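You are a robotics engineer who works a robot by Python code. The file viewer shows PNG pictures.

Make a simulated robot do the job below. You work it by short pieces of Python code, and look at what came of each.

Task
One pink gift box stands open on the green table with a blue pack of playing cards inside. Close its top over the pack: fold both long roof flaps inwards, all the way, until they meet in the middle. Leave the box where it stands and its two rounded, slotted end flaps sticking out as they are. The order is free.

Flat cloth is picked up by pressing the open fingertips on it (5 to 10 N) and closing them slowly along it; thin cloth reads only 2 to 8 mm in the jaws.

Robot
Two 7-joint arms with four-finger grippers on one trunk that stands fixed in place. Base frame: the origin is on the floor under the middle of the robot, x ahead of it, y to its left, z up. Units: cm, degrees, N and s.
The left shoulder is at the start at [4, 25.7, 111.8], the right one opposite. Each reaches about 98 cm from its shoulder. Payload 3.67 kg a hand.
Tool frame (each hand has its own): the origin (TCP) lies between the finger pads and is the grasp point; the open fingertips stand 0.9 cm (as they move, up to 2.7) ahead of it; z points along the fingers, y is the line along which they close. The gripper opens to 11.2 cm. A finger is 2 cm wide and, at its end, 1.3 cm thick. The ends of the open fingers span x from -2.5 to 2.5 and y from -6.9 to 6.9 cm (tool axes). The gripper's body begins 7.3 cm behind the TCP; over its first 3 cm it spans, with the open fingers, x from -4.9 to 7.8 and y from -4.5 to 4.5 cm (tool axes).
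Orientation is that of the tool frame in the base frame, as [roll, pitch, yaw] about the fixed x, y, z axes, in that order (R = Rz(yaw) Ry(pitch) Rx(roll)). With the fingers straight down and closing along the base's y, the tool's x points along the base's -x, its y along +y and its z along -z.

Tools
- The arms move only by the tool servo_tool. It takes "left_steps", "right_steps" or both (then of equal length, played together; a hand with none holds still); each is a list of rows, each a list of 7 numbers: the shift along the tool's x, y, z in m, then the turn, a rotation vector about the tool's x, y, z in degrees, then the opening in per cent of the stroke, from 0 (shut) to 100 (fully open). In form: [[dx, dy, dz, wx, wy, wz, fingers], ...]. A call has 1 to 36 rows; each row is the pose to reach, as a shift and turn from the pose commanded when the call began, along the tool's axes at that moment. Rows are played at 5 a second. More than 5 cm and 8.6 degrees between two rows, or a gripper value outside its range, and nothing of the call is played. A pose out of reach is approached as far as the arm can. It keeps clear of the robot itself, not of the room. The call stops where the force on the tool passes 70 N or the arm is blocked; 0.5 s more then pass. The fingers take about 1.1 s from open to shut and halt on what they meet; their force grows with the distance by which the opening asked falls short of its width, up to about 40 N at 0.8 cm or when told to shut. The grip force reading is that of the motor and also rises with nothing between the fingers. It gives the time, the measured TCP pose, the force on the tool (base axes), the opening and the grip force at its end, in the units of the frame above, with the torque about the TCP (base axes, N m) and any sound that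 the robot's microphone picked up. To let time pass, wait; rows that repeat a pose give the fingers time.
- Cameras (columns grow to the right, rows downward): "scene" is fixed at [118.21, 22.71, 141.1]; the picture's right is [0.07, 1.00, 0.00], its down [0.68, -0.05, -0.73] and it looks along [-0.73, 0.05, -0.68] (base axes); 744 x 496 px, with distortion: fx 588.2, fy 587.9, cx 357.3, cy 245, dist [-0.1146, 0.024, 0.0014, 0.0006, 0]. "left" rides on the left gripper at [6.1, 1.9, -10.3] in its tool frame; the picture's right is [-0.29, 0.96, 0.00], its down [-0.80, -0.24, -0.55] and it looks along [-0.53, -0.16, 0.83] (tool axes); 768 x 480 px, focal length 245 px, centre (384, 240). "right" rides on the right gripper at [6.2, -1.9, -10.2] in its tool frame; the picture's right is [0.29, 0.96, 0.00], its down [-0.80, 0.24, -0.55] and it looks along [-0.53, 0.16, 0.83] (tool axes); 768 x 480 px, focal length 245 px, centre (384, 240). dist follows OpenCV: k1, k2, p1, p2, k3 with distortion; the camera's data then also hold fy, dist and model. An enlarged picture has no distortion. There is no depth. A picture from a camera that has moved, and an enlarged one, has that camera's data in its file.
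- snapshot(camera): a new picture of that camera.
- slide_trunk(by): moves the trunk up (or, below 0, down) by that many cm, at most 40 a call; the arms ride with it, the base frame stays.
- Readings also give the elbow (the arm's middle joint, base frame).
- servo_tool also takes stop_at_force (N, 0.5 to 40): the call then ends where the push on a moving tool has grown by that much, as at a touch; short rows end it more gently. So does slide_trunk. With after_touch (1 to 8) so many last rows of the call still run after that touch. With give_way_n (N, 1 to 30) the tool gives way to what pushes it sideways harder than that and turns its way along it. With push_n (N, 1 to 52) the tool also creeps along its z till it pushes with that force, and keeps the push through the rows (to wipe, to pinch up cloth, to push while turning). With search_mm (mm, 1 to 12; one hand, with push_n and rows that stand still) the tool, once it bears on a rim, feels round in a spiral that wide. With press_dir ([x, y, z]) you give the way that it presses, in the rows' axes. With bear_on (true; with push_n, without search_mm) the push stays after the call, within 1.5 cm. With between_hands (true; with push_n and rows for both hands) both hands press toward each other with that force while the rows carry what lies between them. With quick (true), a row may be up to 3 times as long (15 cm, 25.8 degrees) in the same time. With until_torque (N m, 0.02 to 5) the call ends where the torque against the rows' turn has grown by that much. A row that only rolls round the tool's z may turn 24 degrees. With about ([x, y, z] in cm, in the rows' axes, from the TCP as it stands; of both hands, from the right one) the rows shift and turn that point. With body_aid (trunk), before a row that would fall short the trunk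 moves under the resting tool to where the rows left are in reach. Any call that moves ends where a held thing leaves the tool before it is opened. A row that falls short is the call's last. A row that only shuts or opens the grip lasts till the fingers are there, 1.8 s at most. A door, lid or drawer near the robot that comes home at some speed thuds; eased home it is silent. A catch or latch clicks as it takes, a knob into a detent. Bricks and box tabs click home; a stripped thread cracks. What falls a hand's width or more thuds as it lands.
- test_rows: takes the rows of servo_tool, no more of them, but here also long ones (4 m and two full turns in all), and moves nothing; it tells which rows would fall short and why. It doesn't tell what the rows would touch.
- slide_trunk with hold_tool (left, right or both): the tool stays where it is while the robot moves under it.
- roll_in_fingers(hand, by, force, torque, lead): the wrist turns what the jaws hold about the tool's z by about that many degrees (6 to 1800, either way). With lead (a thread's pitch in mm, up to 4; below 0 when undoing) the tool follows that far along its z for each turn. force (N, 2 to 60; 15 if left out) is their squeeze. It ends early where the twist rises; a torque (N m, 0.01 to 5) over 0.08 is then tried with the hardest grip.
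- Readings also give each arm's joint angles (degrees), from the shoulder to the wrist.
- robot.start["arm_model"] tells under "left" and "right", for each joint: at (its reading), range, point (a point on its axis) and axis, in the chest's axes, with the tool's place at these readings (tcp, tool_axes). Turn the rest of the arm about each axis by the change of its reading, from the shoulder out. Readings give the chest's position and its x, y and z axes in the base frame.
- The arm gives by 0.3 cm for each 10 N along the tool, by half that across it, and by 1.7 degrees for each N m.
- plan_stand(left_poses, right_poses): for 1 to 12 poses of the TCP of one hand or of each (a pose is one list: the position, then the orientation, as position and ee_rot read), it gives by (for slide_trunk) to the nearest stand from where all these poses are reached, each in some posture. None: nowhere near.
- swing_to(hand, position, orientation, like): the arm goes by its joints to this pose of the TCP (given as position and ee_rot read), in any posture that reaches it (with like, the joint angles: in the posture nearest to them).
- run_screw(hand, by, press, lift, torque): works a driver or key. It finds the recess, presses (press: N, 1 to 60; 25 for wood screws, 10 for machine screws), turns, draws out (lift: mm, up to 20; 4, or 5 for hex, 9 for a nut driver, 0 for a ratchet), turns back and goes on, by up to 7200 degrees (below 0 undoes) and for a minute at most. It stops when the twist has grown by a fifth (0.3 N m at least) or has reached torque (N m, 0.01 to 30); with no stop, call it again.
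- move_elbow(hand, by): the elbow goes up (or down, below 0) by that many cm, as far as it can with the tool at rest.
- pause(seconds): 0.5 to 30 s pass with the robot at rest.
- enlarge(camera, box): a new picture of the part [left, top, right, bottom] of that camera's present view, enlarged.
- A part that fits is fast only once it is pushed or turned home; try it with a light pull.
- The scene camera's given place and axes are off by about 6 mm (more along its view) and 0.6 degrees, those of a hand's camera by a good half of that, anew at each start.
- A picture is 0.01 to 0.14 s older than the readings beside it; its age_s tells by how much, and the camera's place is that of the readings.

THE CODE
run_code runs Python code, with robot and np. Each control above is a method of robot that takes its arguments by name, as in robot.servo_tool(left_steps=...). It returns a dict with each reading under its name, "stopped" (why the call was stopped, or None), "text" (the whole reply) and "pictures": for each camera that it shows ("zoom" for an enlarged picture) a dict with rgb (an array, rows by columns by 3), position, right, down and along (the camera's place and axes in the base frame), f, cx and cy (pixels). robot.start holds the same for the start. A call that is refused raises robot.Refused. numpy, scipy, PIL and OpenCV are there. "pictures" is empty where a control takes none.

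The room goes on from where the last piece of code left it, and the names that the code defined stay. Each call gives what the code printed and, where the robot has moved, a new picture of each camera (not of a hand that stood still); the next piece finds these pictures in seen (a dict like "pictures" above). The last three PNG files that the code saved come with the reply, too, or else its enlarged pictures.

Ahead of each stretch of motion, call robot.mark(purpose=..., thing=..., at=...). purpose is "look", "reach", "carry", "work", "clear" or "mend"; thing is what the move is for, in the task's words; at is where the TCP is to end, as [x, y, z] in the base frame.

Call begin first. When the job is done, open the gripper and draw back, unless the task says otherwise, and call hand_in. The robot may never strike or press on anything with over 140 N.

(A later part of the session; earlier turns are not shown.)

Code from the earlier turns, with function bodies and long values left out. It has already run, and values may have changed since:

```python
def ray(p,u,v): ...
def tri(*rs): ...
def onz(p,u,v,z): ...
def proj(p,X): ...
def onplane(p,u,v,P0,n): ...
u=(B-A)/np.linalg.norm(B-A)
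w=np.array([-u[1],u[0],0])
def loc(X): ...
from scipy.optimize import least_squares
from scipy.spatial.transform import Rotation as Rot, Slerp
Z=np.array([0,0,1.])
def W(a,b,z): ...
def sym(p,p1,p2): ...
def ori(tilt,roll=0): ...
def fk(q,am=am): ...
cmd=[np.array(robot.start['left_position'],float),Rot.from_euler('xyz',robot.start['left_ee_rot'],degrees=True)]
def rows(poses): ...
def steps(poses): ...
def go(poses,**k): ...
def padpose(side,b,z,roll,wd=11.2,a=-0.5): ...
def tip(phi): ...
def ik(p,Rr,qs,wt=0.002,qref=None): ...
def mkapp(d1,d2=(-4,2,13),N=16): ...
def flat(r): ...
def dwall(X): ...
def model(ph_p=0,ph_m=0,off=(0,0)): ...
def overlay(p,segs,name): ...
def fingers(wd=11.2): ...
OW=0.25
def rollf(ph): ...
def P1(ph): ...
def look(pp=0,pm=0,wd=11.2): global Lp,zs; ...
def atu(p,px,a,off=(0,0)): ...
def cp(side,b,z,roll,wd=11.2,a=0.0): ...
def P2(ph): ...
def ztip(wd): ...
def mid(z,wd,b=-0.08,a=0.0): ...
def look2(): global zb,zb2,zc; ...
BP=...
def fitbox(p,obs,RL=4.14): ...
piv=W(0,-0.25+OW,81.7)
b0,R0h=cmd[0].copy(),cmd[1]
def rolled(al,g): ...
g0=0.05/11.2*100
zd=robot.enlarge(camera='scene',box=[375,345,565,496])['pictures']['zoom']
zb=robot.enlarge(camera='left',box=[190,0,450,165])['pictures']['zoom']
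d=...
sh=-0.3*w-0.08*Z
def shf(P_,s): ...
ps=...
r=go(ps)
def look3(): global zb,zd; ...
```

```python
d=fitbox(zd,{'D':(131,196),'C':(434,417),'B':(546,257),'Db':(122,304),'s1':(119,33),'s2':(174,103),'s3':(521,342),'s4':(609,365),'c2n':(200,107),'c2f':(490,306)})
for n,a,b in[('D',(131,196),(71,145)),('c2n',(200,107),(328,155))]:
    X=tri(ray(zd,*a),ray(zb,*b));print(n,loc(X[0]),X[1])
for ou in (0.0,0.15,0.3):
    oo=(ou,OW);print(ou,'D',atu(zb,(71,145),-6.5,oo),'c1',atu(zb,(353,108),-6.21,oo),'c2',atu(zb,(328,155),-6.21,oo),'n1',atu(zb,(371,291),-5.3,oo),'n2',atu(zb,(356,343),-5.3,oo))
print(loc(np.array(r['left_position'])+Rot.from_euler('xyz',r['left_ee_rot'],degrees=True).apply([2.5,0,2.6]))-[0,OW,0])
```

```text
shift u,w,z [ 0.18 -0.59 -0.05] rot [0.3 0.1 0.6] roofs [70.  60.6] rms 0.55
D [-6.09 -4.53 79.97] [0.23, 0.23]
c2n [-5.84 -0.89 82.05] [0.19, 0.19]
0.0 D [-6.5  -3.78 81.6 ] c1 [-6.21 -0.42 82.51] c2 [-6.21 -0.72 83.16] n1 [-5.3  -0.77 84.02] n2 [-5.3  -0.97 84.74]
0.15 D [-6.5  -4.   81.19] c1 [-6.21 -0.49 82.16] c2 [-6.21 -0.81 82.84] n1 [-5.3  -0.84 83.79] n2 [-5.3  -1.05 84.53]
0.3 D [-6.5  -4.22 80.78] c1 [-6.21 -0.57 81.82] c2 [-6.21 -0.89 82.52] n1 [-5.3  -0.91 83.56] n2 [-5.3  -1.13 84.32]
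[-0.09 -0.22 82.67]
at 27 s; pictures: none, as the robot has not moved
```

```python
cmd[0]=cmd[0]+np.array([0,0.14,-0.125])
ps=[cp(-1,b,z,ro,wd=1.8,a=0.1) for b,z,ro in [(-1.3,82.55,-2.5),(-1.2,82.35,-5),(-1.15,82.0,-5.5),(-1.1,81.7,-5),(-1.08,81.45,-4.5),(-1.05,81.25,-4),(-1.05,81.12,-4)]]
robot.mark(purpose='work',thing='right long roof flap of the gift box',at=[float(x) for x in ps[-1][0]])
r=go(ps,stop_at_force=4)
look3()
zc=robot.enlarge(camera='scene',box=[445,395,569,478])['pictures']['zoom']
print(loc(np.array(r['left_position'])+Rot.from_euler('xyz',r['left_ee_rot'],degrees=True).apply([2.5,-.94,2.6]))-[0,OW,0])
```

```text
clock: 29.2
left_position: [82.64, 38.33, 84.61]
left_ee_rot: [-174.7, 32.6, -132.3]
left_force: [0.4, 0.1, 1.5]
left_torque: [0.0, 0.02, 0.0]
left_gripper_width: 1.88
left_grasp_force: 0.1
left_joint angles: [67.8, 30.9, -58.4, 56.9, 35.1, -77.2, 67.6]
left_elbow: [33.68, 41.47, 101.45]
right_position: [50.55, 3.54, 103.52]
right_ee_rot: [-179.9, -0.1, 180.0]
right_force: [0.6, 0.2, -0.1]
right_torque: [0.03, 0.0, 0.03]
right_gripper_width: 11.19
right_grasp_force: 0.0
right_joint angles: [91.1, 16.9, -72.3, 93.6, -87.9, 107.9, -102.8]
right_elbow: [38.77, -32.86, 113.73]
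left joints allow a turn about the tool's z of: [250.0, -140.0]
trunk travel left (down, up): [-23.9, 27.5]
chest position: [0.55, 0.05, 111.82]
chest axes: [[1.0, 0.0, -0.0054], [0.0, 1.0, -0.0011], [0.0054, 0.0011, 1.0]]
heard: thud
aim [82.46 38.37 84.61] [-175.2   32.9 -132.5]
[ 0.16 -1.27 81.16]
at 29 s; pictures: scene, left, 121_zoom.png, 122_zoom.png, 123_zoom.png
```

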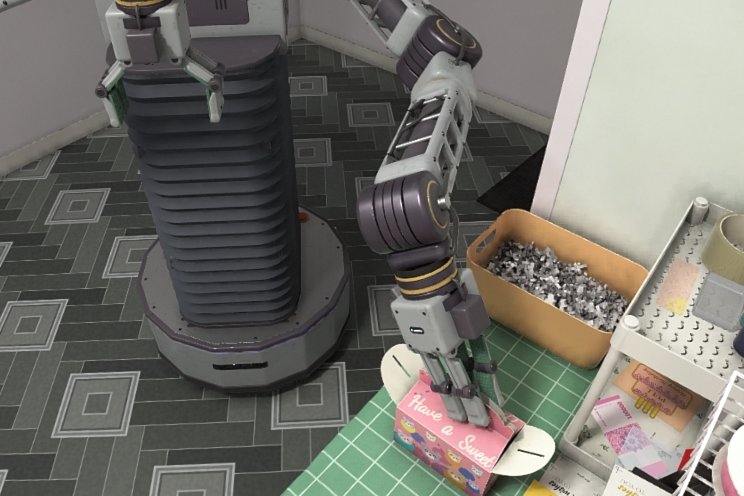

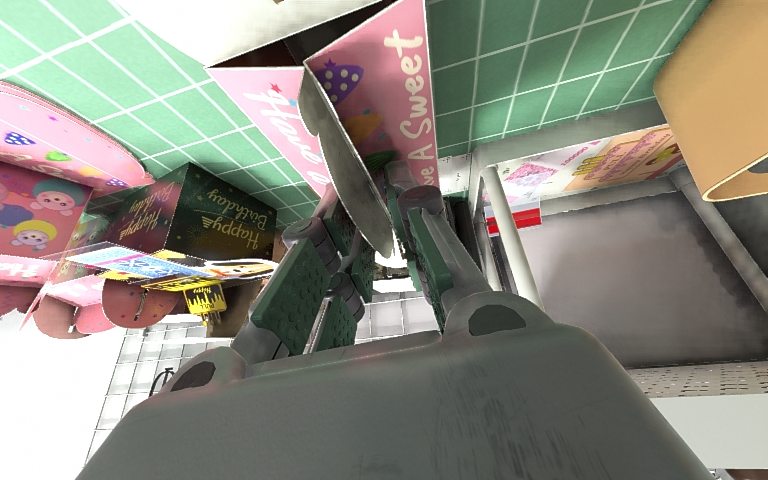

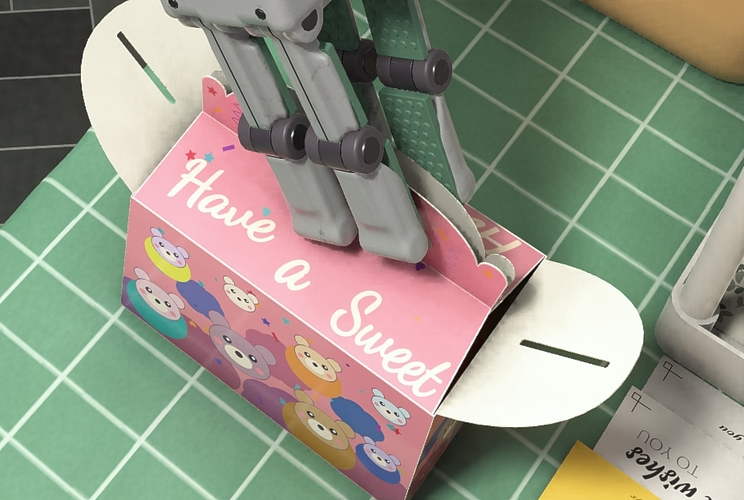

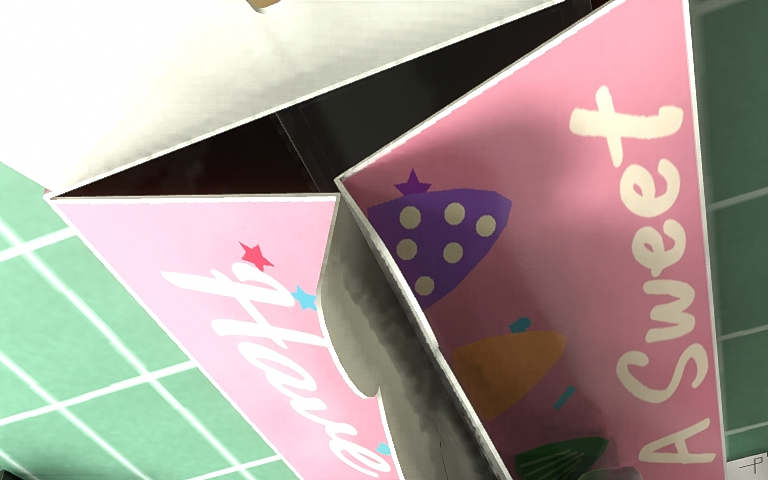

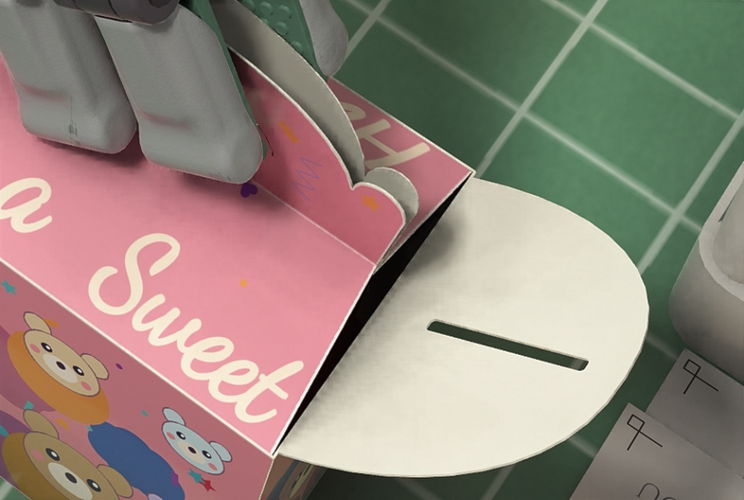

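```python
oo=(0.6,OW);print('D',atu(zb,(48,198),-6.5,oo),'c1',atu(zb,(337,179),-6.21,oo),'c2',atu(zb,(338,196),-6.21,oo),'n1',atu(zb,(438,350),-5.3,oo),'n2',atu(zb,(379,390),-5.3,oo))
d=fitbox(zd,{'D':(131,196),'C':(434,417),'B':(546,257),'Db':(122,304),'s1':(119,33),'s2':(174,103),'s3':(521,342),'s4':(609,365),'c2n':(202,112),'c2f':(491,311),'c1f':(491,315)})
robot.mark(purpose='clear',thing='gift box',at=[float(x) for x in W(-12,4,100)])
r=go([cp(-1,-1.15,81.5,-3,wd=2.3,a=0.1),cp(-1,-1.5,82.2,-1,wd=2.3,a=0.0),cp(-1,-1.7,82.7,0,wd=2.3,a=-0.1)])
look3()
zc=robot.enlarge(camera='scene',box=[445,395,569,478])['pictures']['zoom']
```

```text
D [-6.5  -4.74 80.  ] c1 [-6.21 -0.92 81.05] c2 [-6.21 -0.89 81.36] n1 [-5.3  -0.13 82.94] n2 [-5.3  -0.83 83.29]
shift u,w,z [ 0.18 -0.61 -0.  ] rot [0.4 0.2 0.6] roofs [73.3 70.9] rms 0.63
clock: 30.3
left_position: [82.73, 37.83, 86.17]
left_ee_rot: [-179.9, 32.7, -135.1]
left_force: [-0.4, -0.8, 1.2]
left_torque: [-0.01, 0.01, 0.01]
left_gripper_width: 2.29
left_grasp_force: 0.1
left_joint angles: [70.8, 27.9, -59.6, 53.1, 34.1, -81.0, 65.1]
left_elbow: [35.05, 39.56, 102.98]
right_position: [50.55, 3.56, 103.52]
right_ee_rot: [-179.9, -0.1, 180.0]
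right_force: [0.7, -0.4, -0.1]
right_torque: [-0.05, 0.0, 0.0]
right_gripper_width: 11.19
right_grasp_force: 0.1
right_joint angles: [91.1, 16.8, -72.3, 93.7, -87.9, 108.0, -102.8]
right_elbow: [38.77, -32.86, 113.73]
left joints allow a turn about the tool's z of: [240.0, -130.0]
trunk travel left (down, up): [-23.9, 27.5]
chest position: [0.57, 0.05, 111.82]
chest axes: [[1.0, 0.0001, -0.0057], [-0.0001, 1.0, -0.0011], [0.0057, 0.0011, 1.0]]
aim [82.76 37.76 86.3 ] [-180.    33.  -135.1]
at 30 s; pictures: scene, left, 126_zoom.png, 127_zoom.png, 128_zoom.png
```

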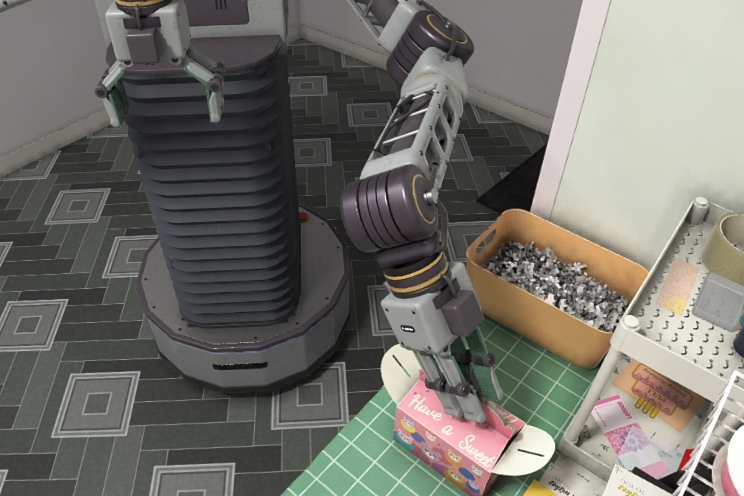

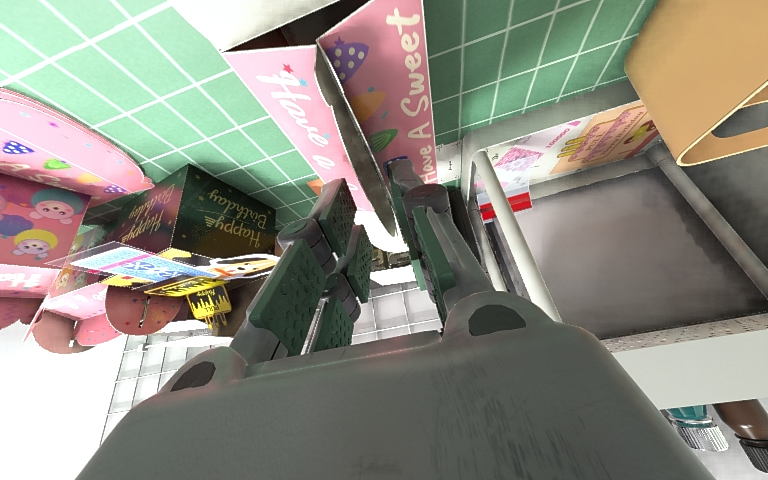

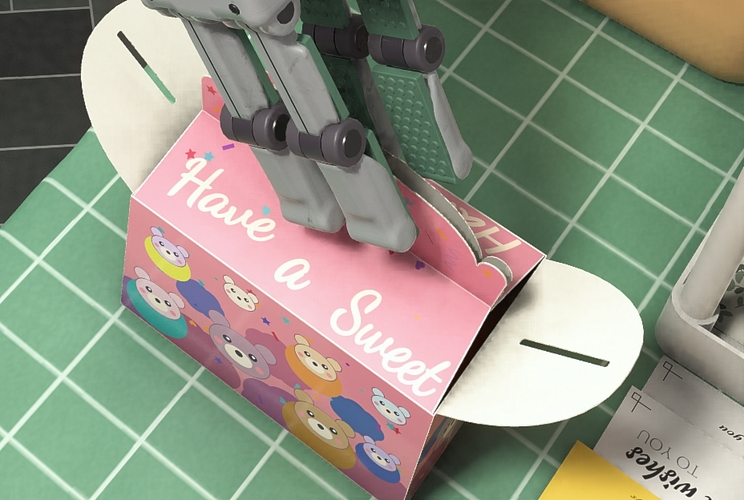

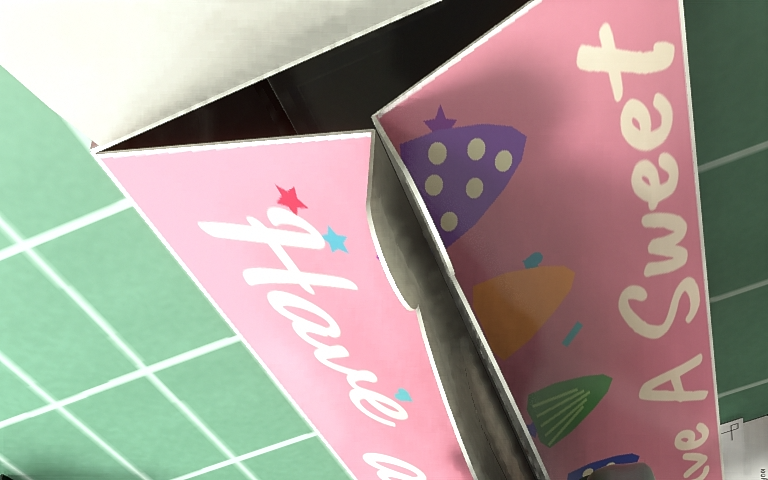

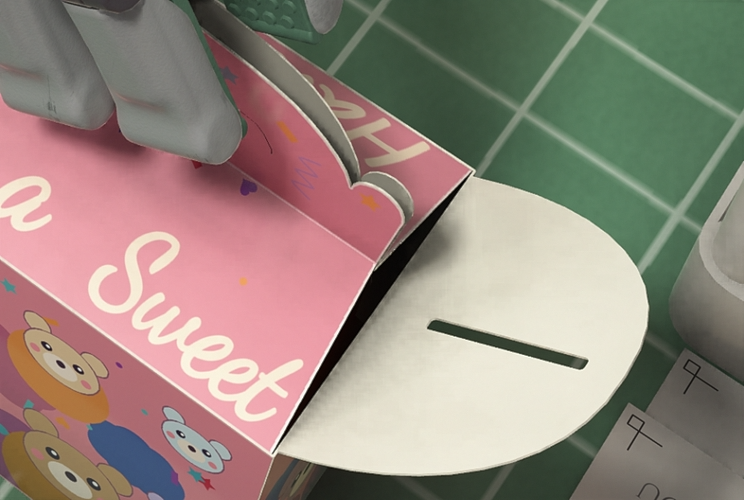

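```python
for ou in (0.45,0.6):
    oo=(ou,OW);print('D',atu(zb,(95,153),-6.5,oo),'c1',atu(zb,(374,116),-6.21,oo),'c2',atu(zb,(374,131),-6.21,oo),'n1',atu(zb,(454,277),-5.3,oo),'n2',atu(zb,(417,309),-5.3,oo))
print(atu(zc,(374,264),6.21,(0.18,0)),atu(zc,(375,270),6.21,(0.18,0)),atu(zc,(352,188),5.3,(0.18,0)),atu(zc,(360,176),5.3,(0.18,0)))
print(loc(np.array(r['left_position'])+Rot.from_euler('xyz',r['left_ee_rot'],degrees=True).apply([2.5,0,2.6]))-[0,OW,0], loc(cmd[0]+cmd[1].apply([2.5,0,2.6]))-[0,OW,0])
```

```text
D [-6.5  -4.48 80.16] c1 [-6.21 -0.72 81.22] c2 [-6.21 -0.73 81.52] n1 [-5.3  -0.25 83.13] n2 [-5.3  -0.75 83.45]
D [-6.5  -4.69 79.76] c1 [-6.21 -0.78 80.88] c2 [-6.21 -0.8  81.2 ] n1 [-5.3 -0.3 82.9] n2 [-5.3  -0.81 83.23]
[ 6.21 -0.76 81.67] [ 6.21 -0.53 81.12] [ 5.3  -0.55 83.18] [ 5.3  -0.29 83.28]
[-0.13 -0.48 82.63] [-0.13 -0.55 82.75]
at 30 s; pictures: none, as the robot has not moved
```

```python
ps=[mid(82.8,wd,b=b,a=-.1) for wd,b in[(1.7,-.65),(1.1,-.75),(0.7,-.8),(0.3,-.82),(0.3,-.82)]]
robot.mark(purpose='work',thing='handles of both long roof flaps',at=[float(x) for x in ps[-1][0]])
r=go(ps)
look3()
zc=robot.enlarge(camera='scene',box=[445,395,569,478])['pictures']['zoom']
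```

```text
clock: 31.8
left_position: [83.11, 37.73, 86.1]
left_ee_rot: [180.0, 32.6, -135.0]
left_force: [-1.8, 0.2, 0.7]
left_torque: [0.02, 0.05, 0.02]
left_gripper_width: 0.41
left_grasp_force: 0.2
left_joint angles: [71.1, 27.1, -59.6, 51.7, 34.1, -80.7, 64.6]
left_elbow: [35.39, 39.28, 102.74]
right_position: [50.56, 3.54, 103.52]
right_ee_rot: [-179.9, -0.1, 180.0]
right_force: [0.2, -0.7, 0.0]
right_torque: [0.0, 0.02, -0.01]
right_gripper_width: 11.19
right_grasp_force: 0.0
right_joint angles: [91.1, 16.9, -72.3, 93.7, -87.9, 107.9, -102.8]
right_elbow: [38.77, -32.86, 113.73]
left joints allow a turn about the tool's z of: [240.0, -120.0]
trunk travel left (down, up): [-23.9, 27.5]
chest position: [0.57, 0.05, 111.82]
chest axes: [[1.0, 0.0, -0.0056], [0.0, 1.0, -0.0011], [0.0056, 0.0011, 1.0]]
aim [83.04 37.65 86.21] [-180.    33.  -135.1]
at 32 s; pictures: scene, left, 131_zoom.png, 132_zoom.png, 133_zoom.png
```

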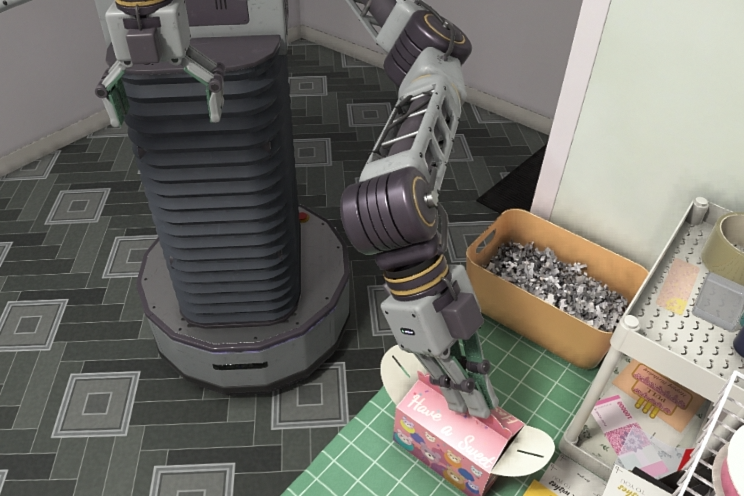

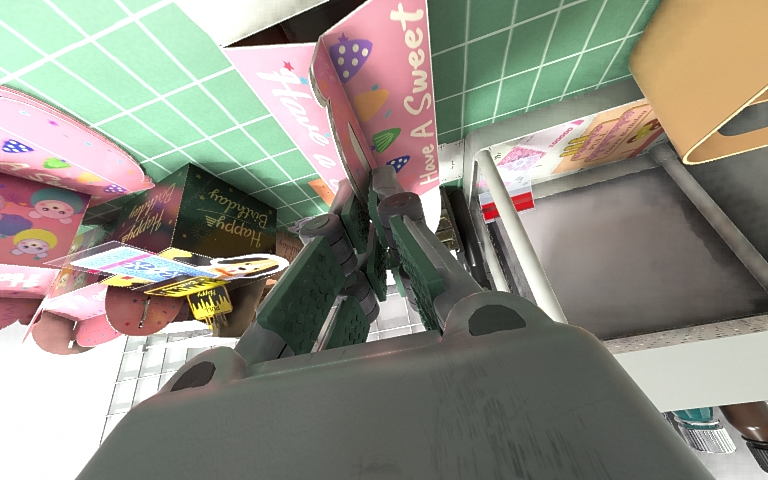

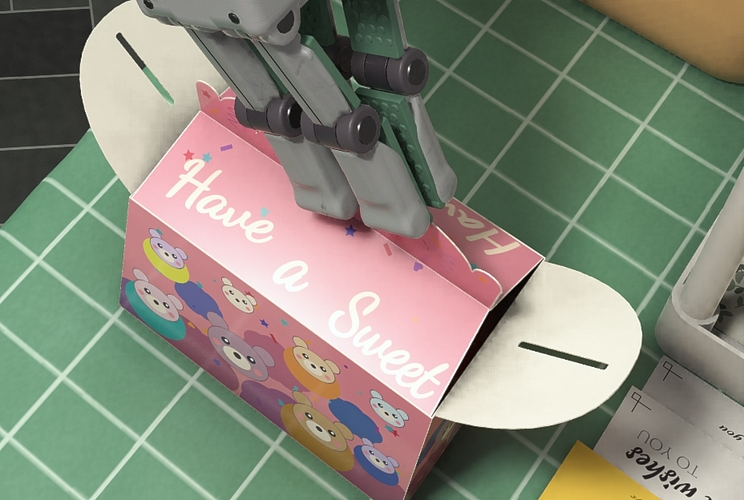

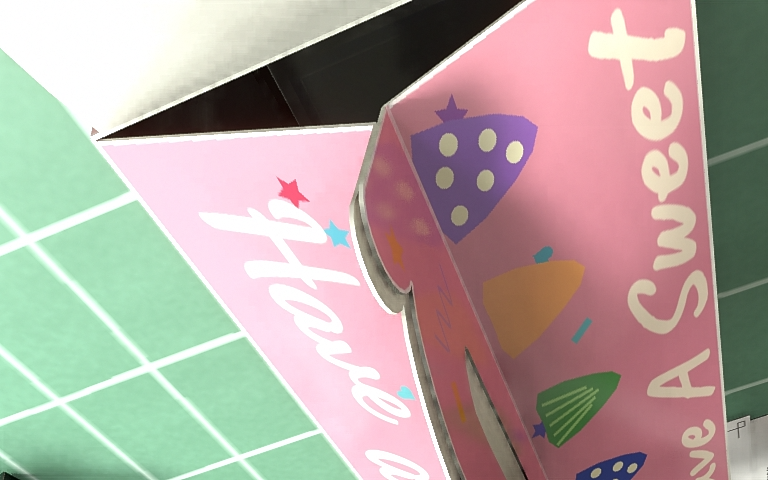

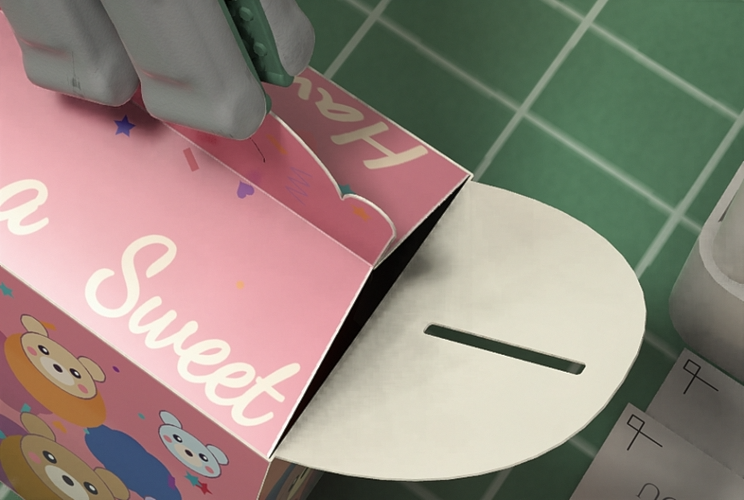

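```python
oo=(0.52,OW);print('D',atu(zb,(96,140),-6.5,oo),'c1',atu(zb,(386,106),-6.21,oo),'c2',atu(zb,(377,124),-6.21,oo),'n1',atu(zb,(411,289),-5.3,oo),'n2',atu(zb,(403,311),-5.3,oo))
Pa=cmd[0].copy();Pd=W(-14,5,101);Pb=Pa+8*Z;Pc=Pd+6*u-2*w
ps=[(Pa+0.1*w,cmd[1],15),(Pa+0.1*w+0.2*Z,cmd[1],30)]
N=10
for i in range(1,N+1):
    t=i/N;s=t*t*(3-2*t)
    ps.append(((1-s)**3*Pa+3*(1-s)**2*s*Pb+3*(1-s)*s*s*Pc+s**3*Pd,cmd[1],min(100,30+15*i)))
print(steps(ps))
robot.mark(purpose='clear',thing='gift box',at=[float(x) for x in Pd])
r=go(ps)
zd=robot.enlarge(camera='scene',box=[375,345,565,496])['pictures']['zoom']
zc=robot.enlarge(camera='scene',box=[445,395,569,478])['pictures']['zoom']
zb=robot.enlarge(camera='left',box=[230,20,470,190])['pictures']['zoom']
```

```text
D [-6.5  -4.65 80.29] c1 [-6.21 -0.79 81.52] c2 [-6.21 -0.92 81.81] n1 [-5.3  -1.04 83.41] n2 [-5.3  -1.16 83.74]
(np.float64(3.660156376183346), np.float64(0.0))
clock: 34.6
left_position: [68.78, 31.22, 101.09]
left_ee_rot: [-179.5, 32.9, -135.1]
left_force: [0.5, 0.4, 0.3]
left_torque: [0.01, -0.04, 0.01]
left_gripper_width: 11.19
left_grasp_force: 0.1
left_joint angles: [72.2, 41.5, -55.2, 93.7, 41.8, -108.8, 77.4]
left_elbow: [31.21, 46.73, 104.92]
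right_position: [50.57, 3.55, 103.51]
right_ee_rot: [-179.9, -0.1, 180.0]
right_force: [0.0, 0.8, 0.4]
right_torque: [0.01, -0.01, 0.02]
right_gripper_width: 11.19
right_grasp_force: 0.1
right_joint angles: [91.1, 16.9, -72.3, 93.6, -87.9, 107.9, -102.9]
right_elbow: [38.77, -32.86, 113.73]
left joints allow a turn about the tool's z of: [260.0, -100.0]
trunk travel left (down, up): [-23.9, 27.5]
chest position: [0.6, 0.1, 111.74]
chest axes: [[1.0, 0.0, -0.0052], [0.0, 1.0, -0.0011], [0.0052, 0.0011, 1.0]]
aim [ 68.72  31.24 101.  ] [-180.    33.  -135.1]
at 35 s; pictures: scene, left, 136_zoom.png, 137_zoom.png, 138_zoom.png
```

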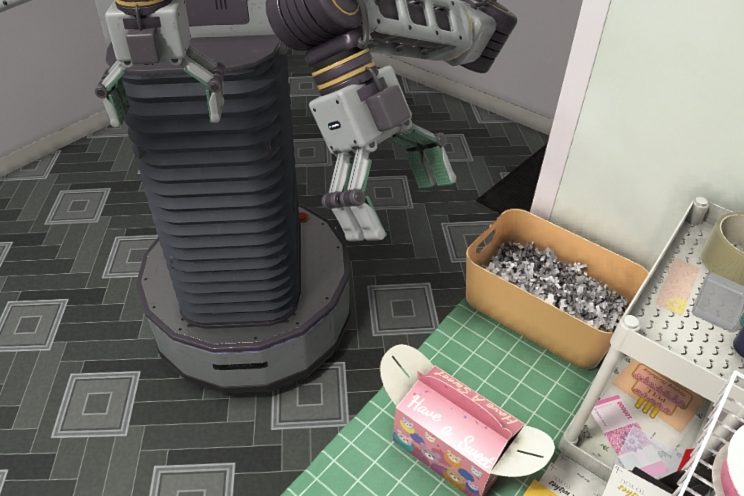

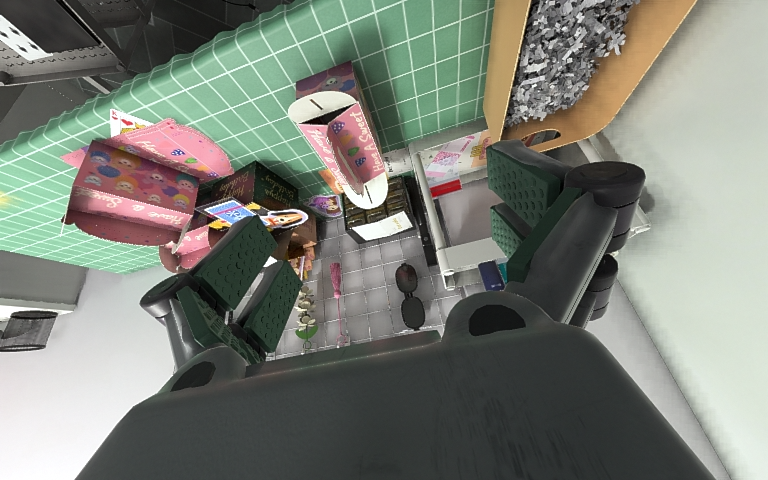

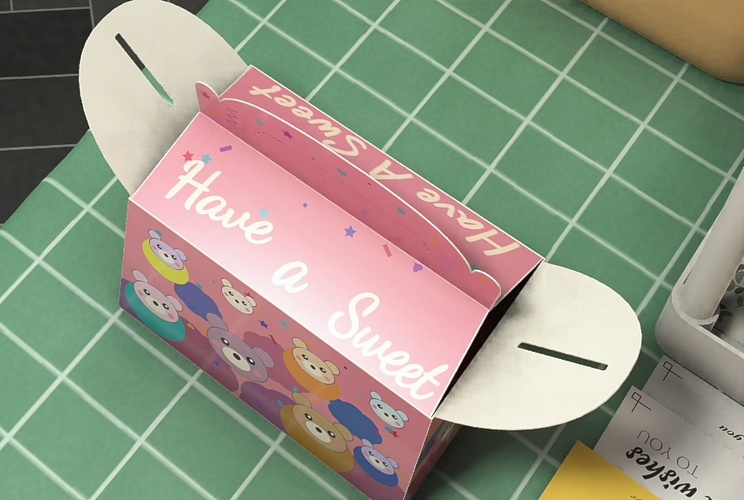

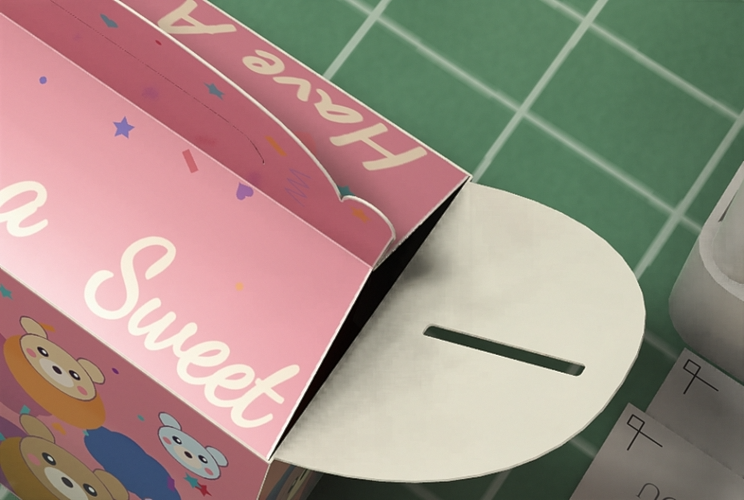

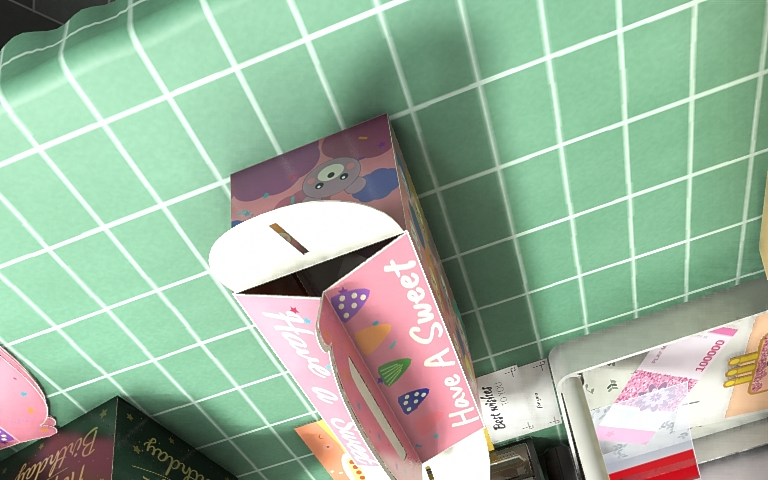

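```python
BP['A']=(-6.53,3.91,80)
d=fitbox(zd,{'A':(250,65),'D':(129,199),'C':(432,419),'B':(544,260),'Db':(120,307),'s1':(117,35),'s2':(172,105),'s3':(519,345),'s4':(607,368),'c2n':(199,112),'c2f':(489,312)})
print([ (n,loc(onplane(zb,*px,W(a+0.35,0,80),u))) for n,px,a in[('D',(234,293),-6.5),('A',(408,231),-6.5),('c1',(324,290),-6.21),('c2',(321,297),-6.21)]])
```

```text
shift u,w,z [ 0.18 -0.75 -0.03] rot [0.3 0.2 0.6] roofs [70.  66.8] rms 0.54
[('D', array([-6.15, -4.64, 80.33])), ('A', array([-6.15,  3.15, 80.26])), ('c1', array([-5.86, -0.75, 81.56])), ('c2', array([-5.86, -0.91, 81.89]))]
at 35 s; pictures: none, as the robot has not moved
```

Request:
hand_in()

```text
Handed in.
```

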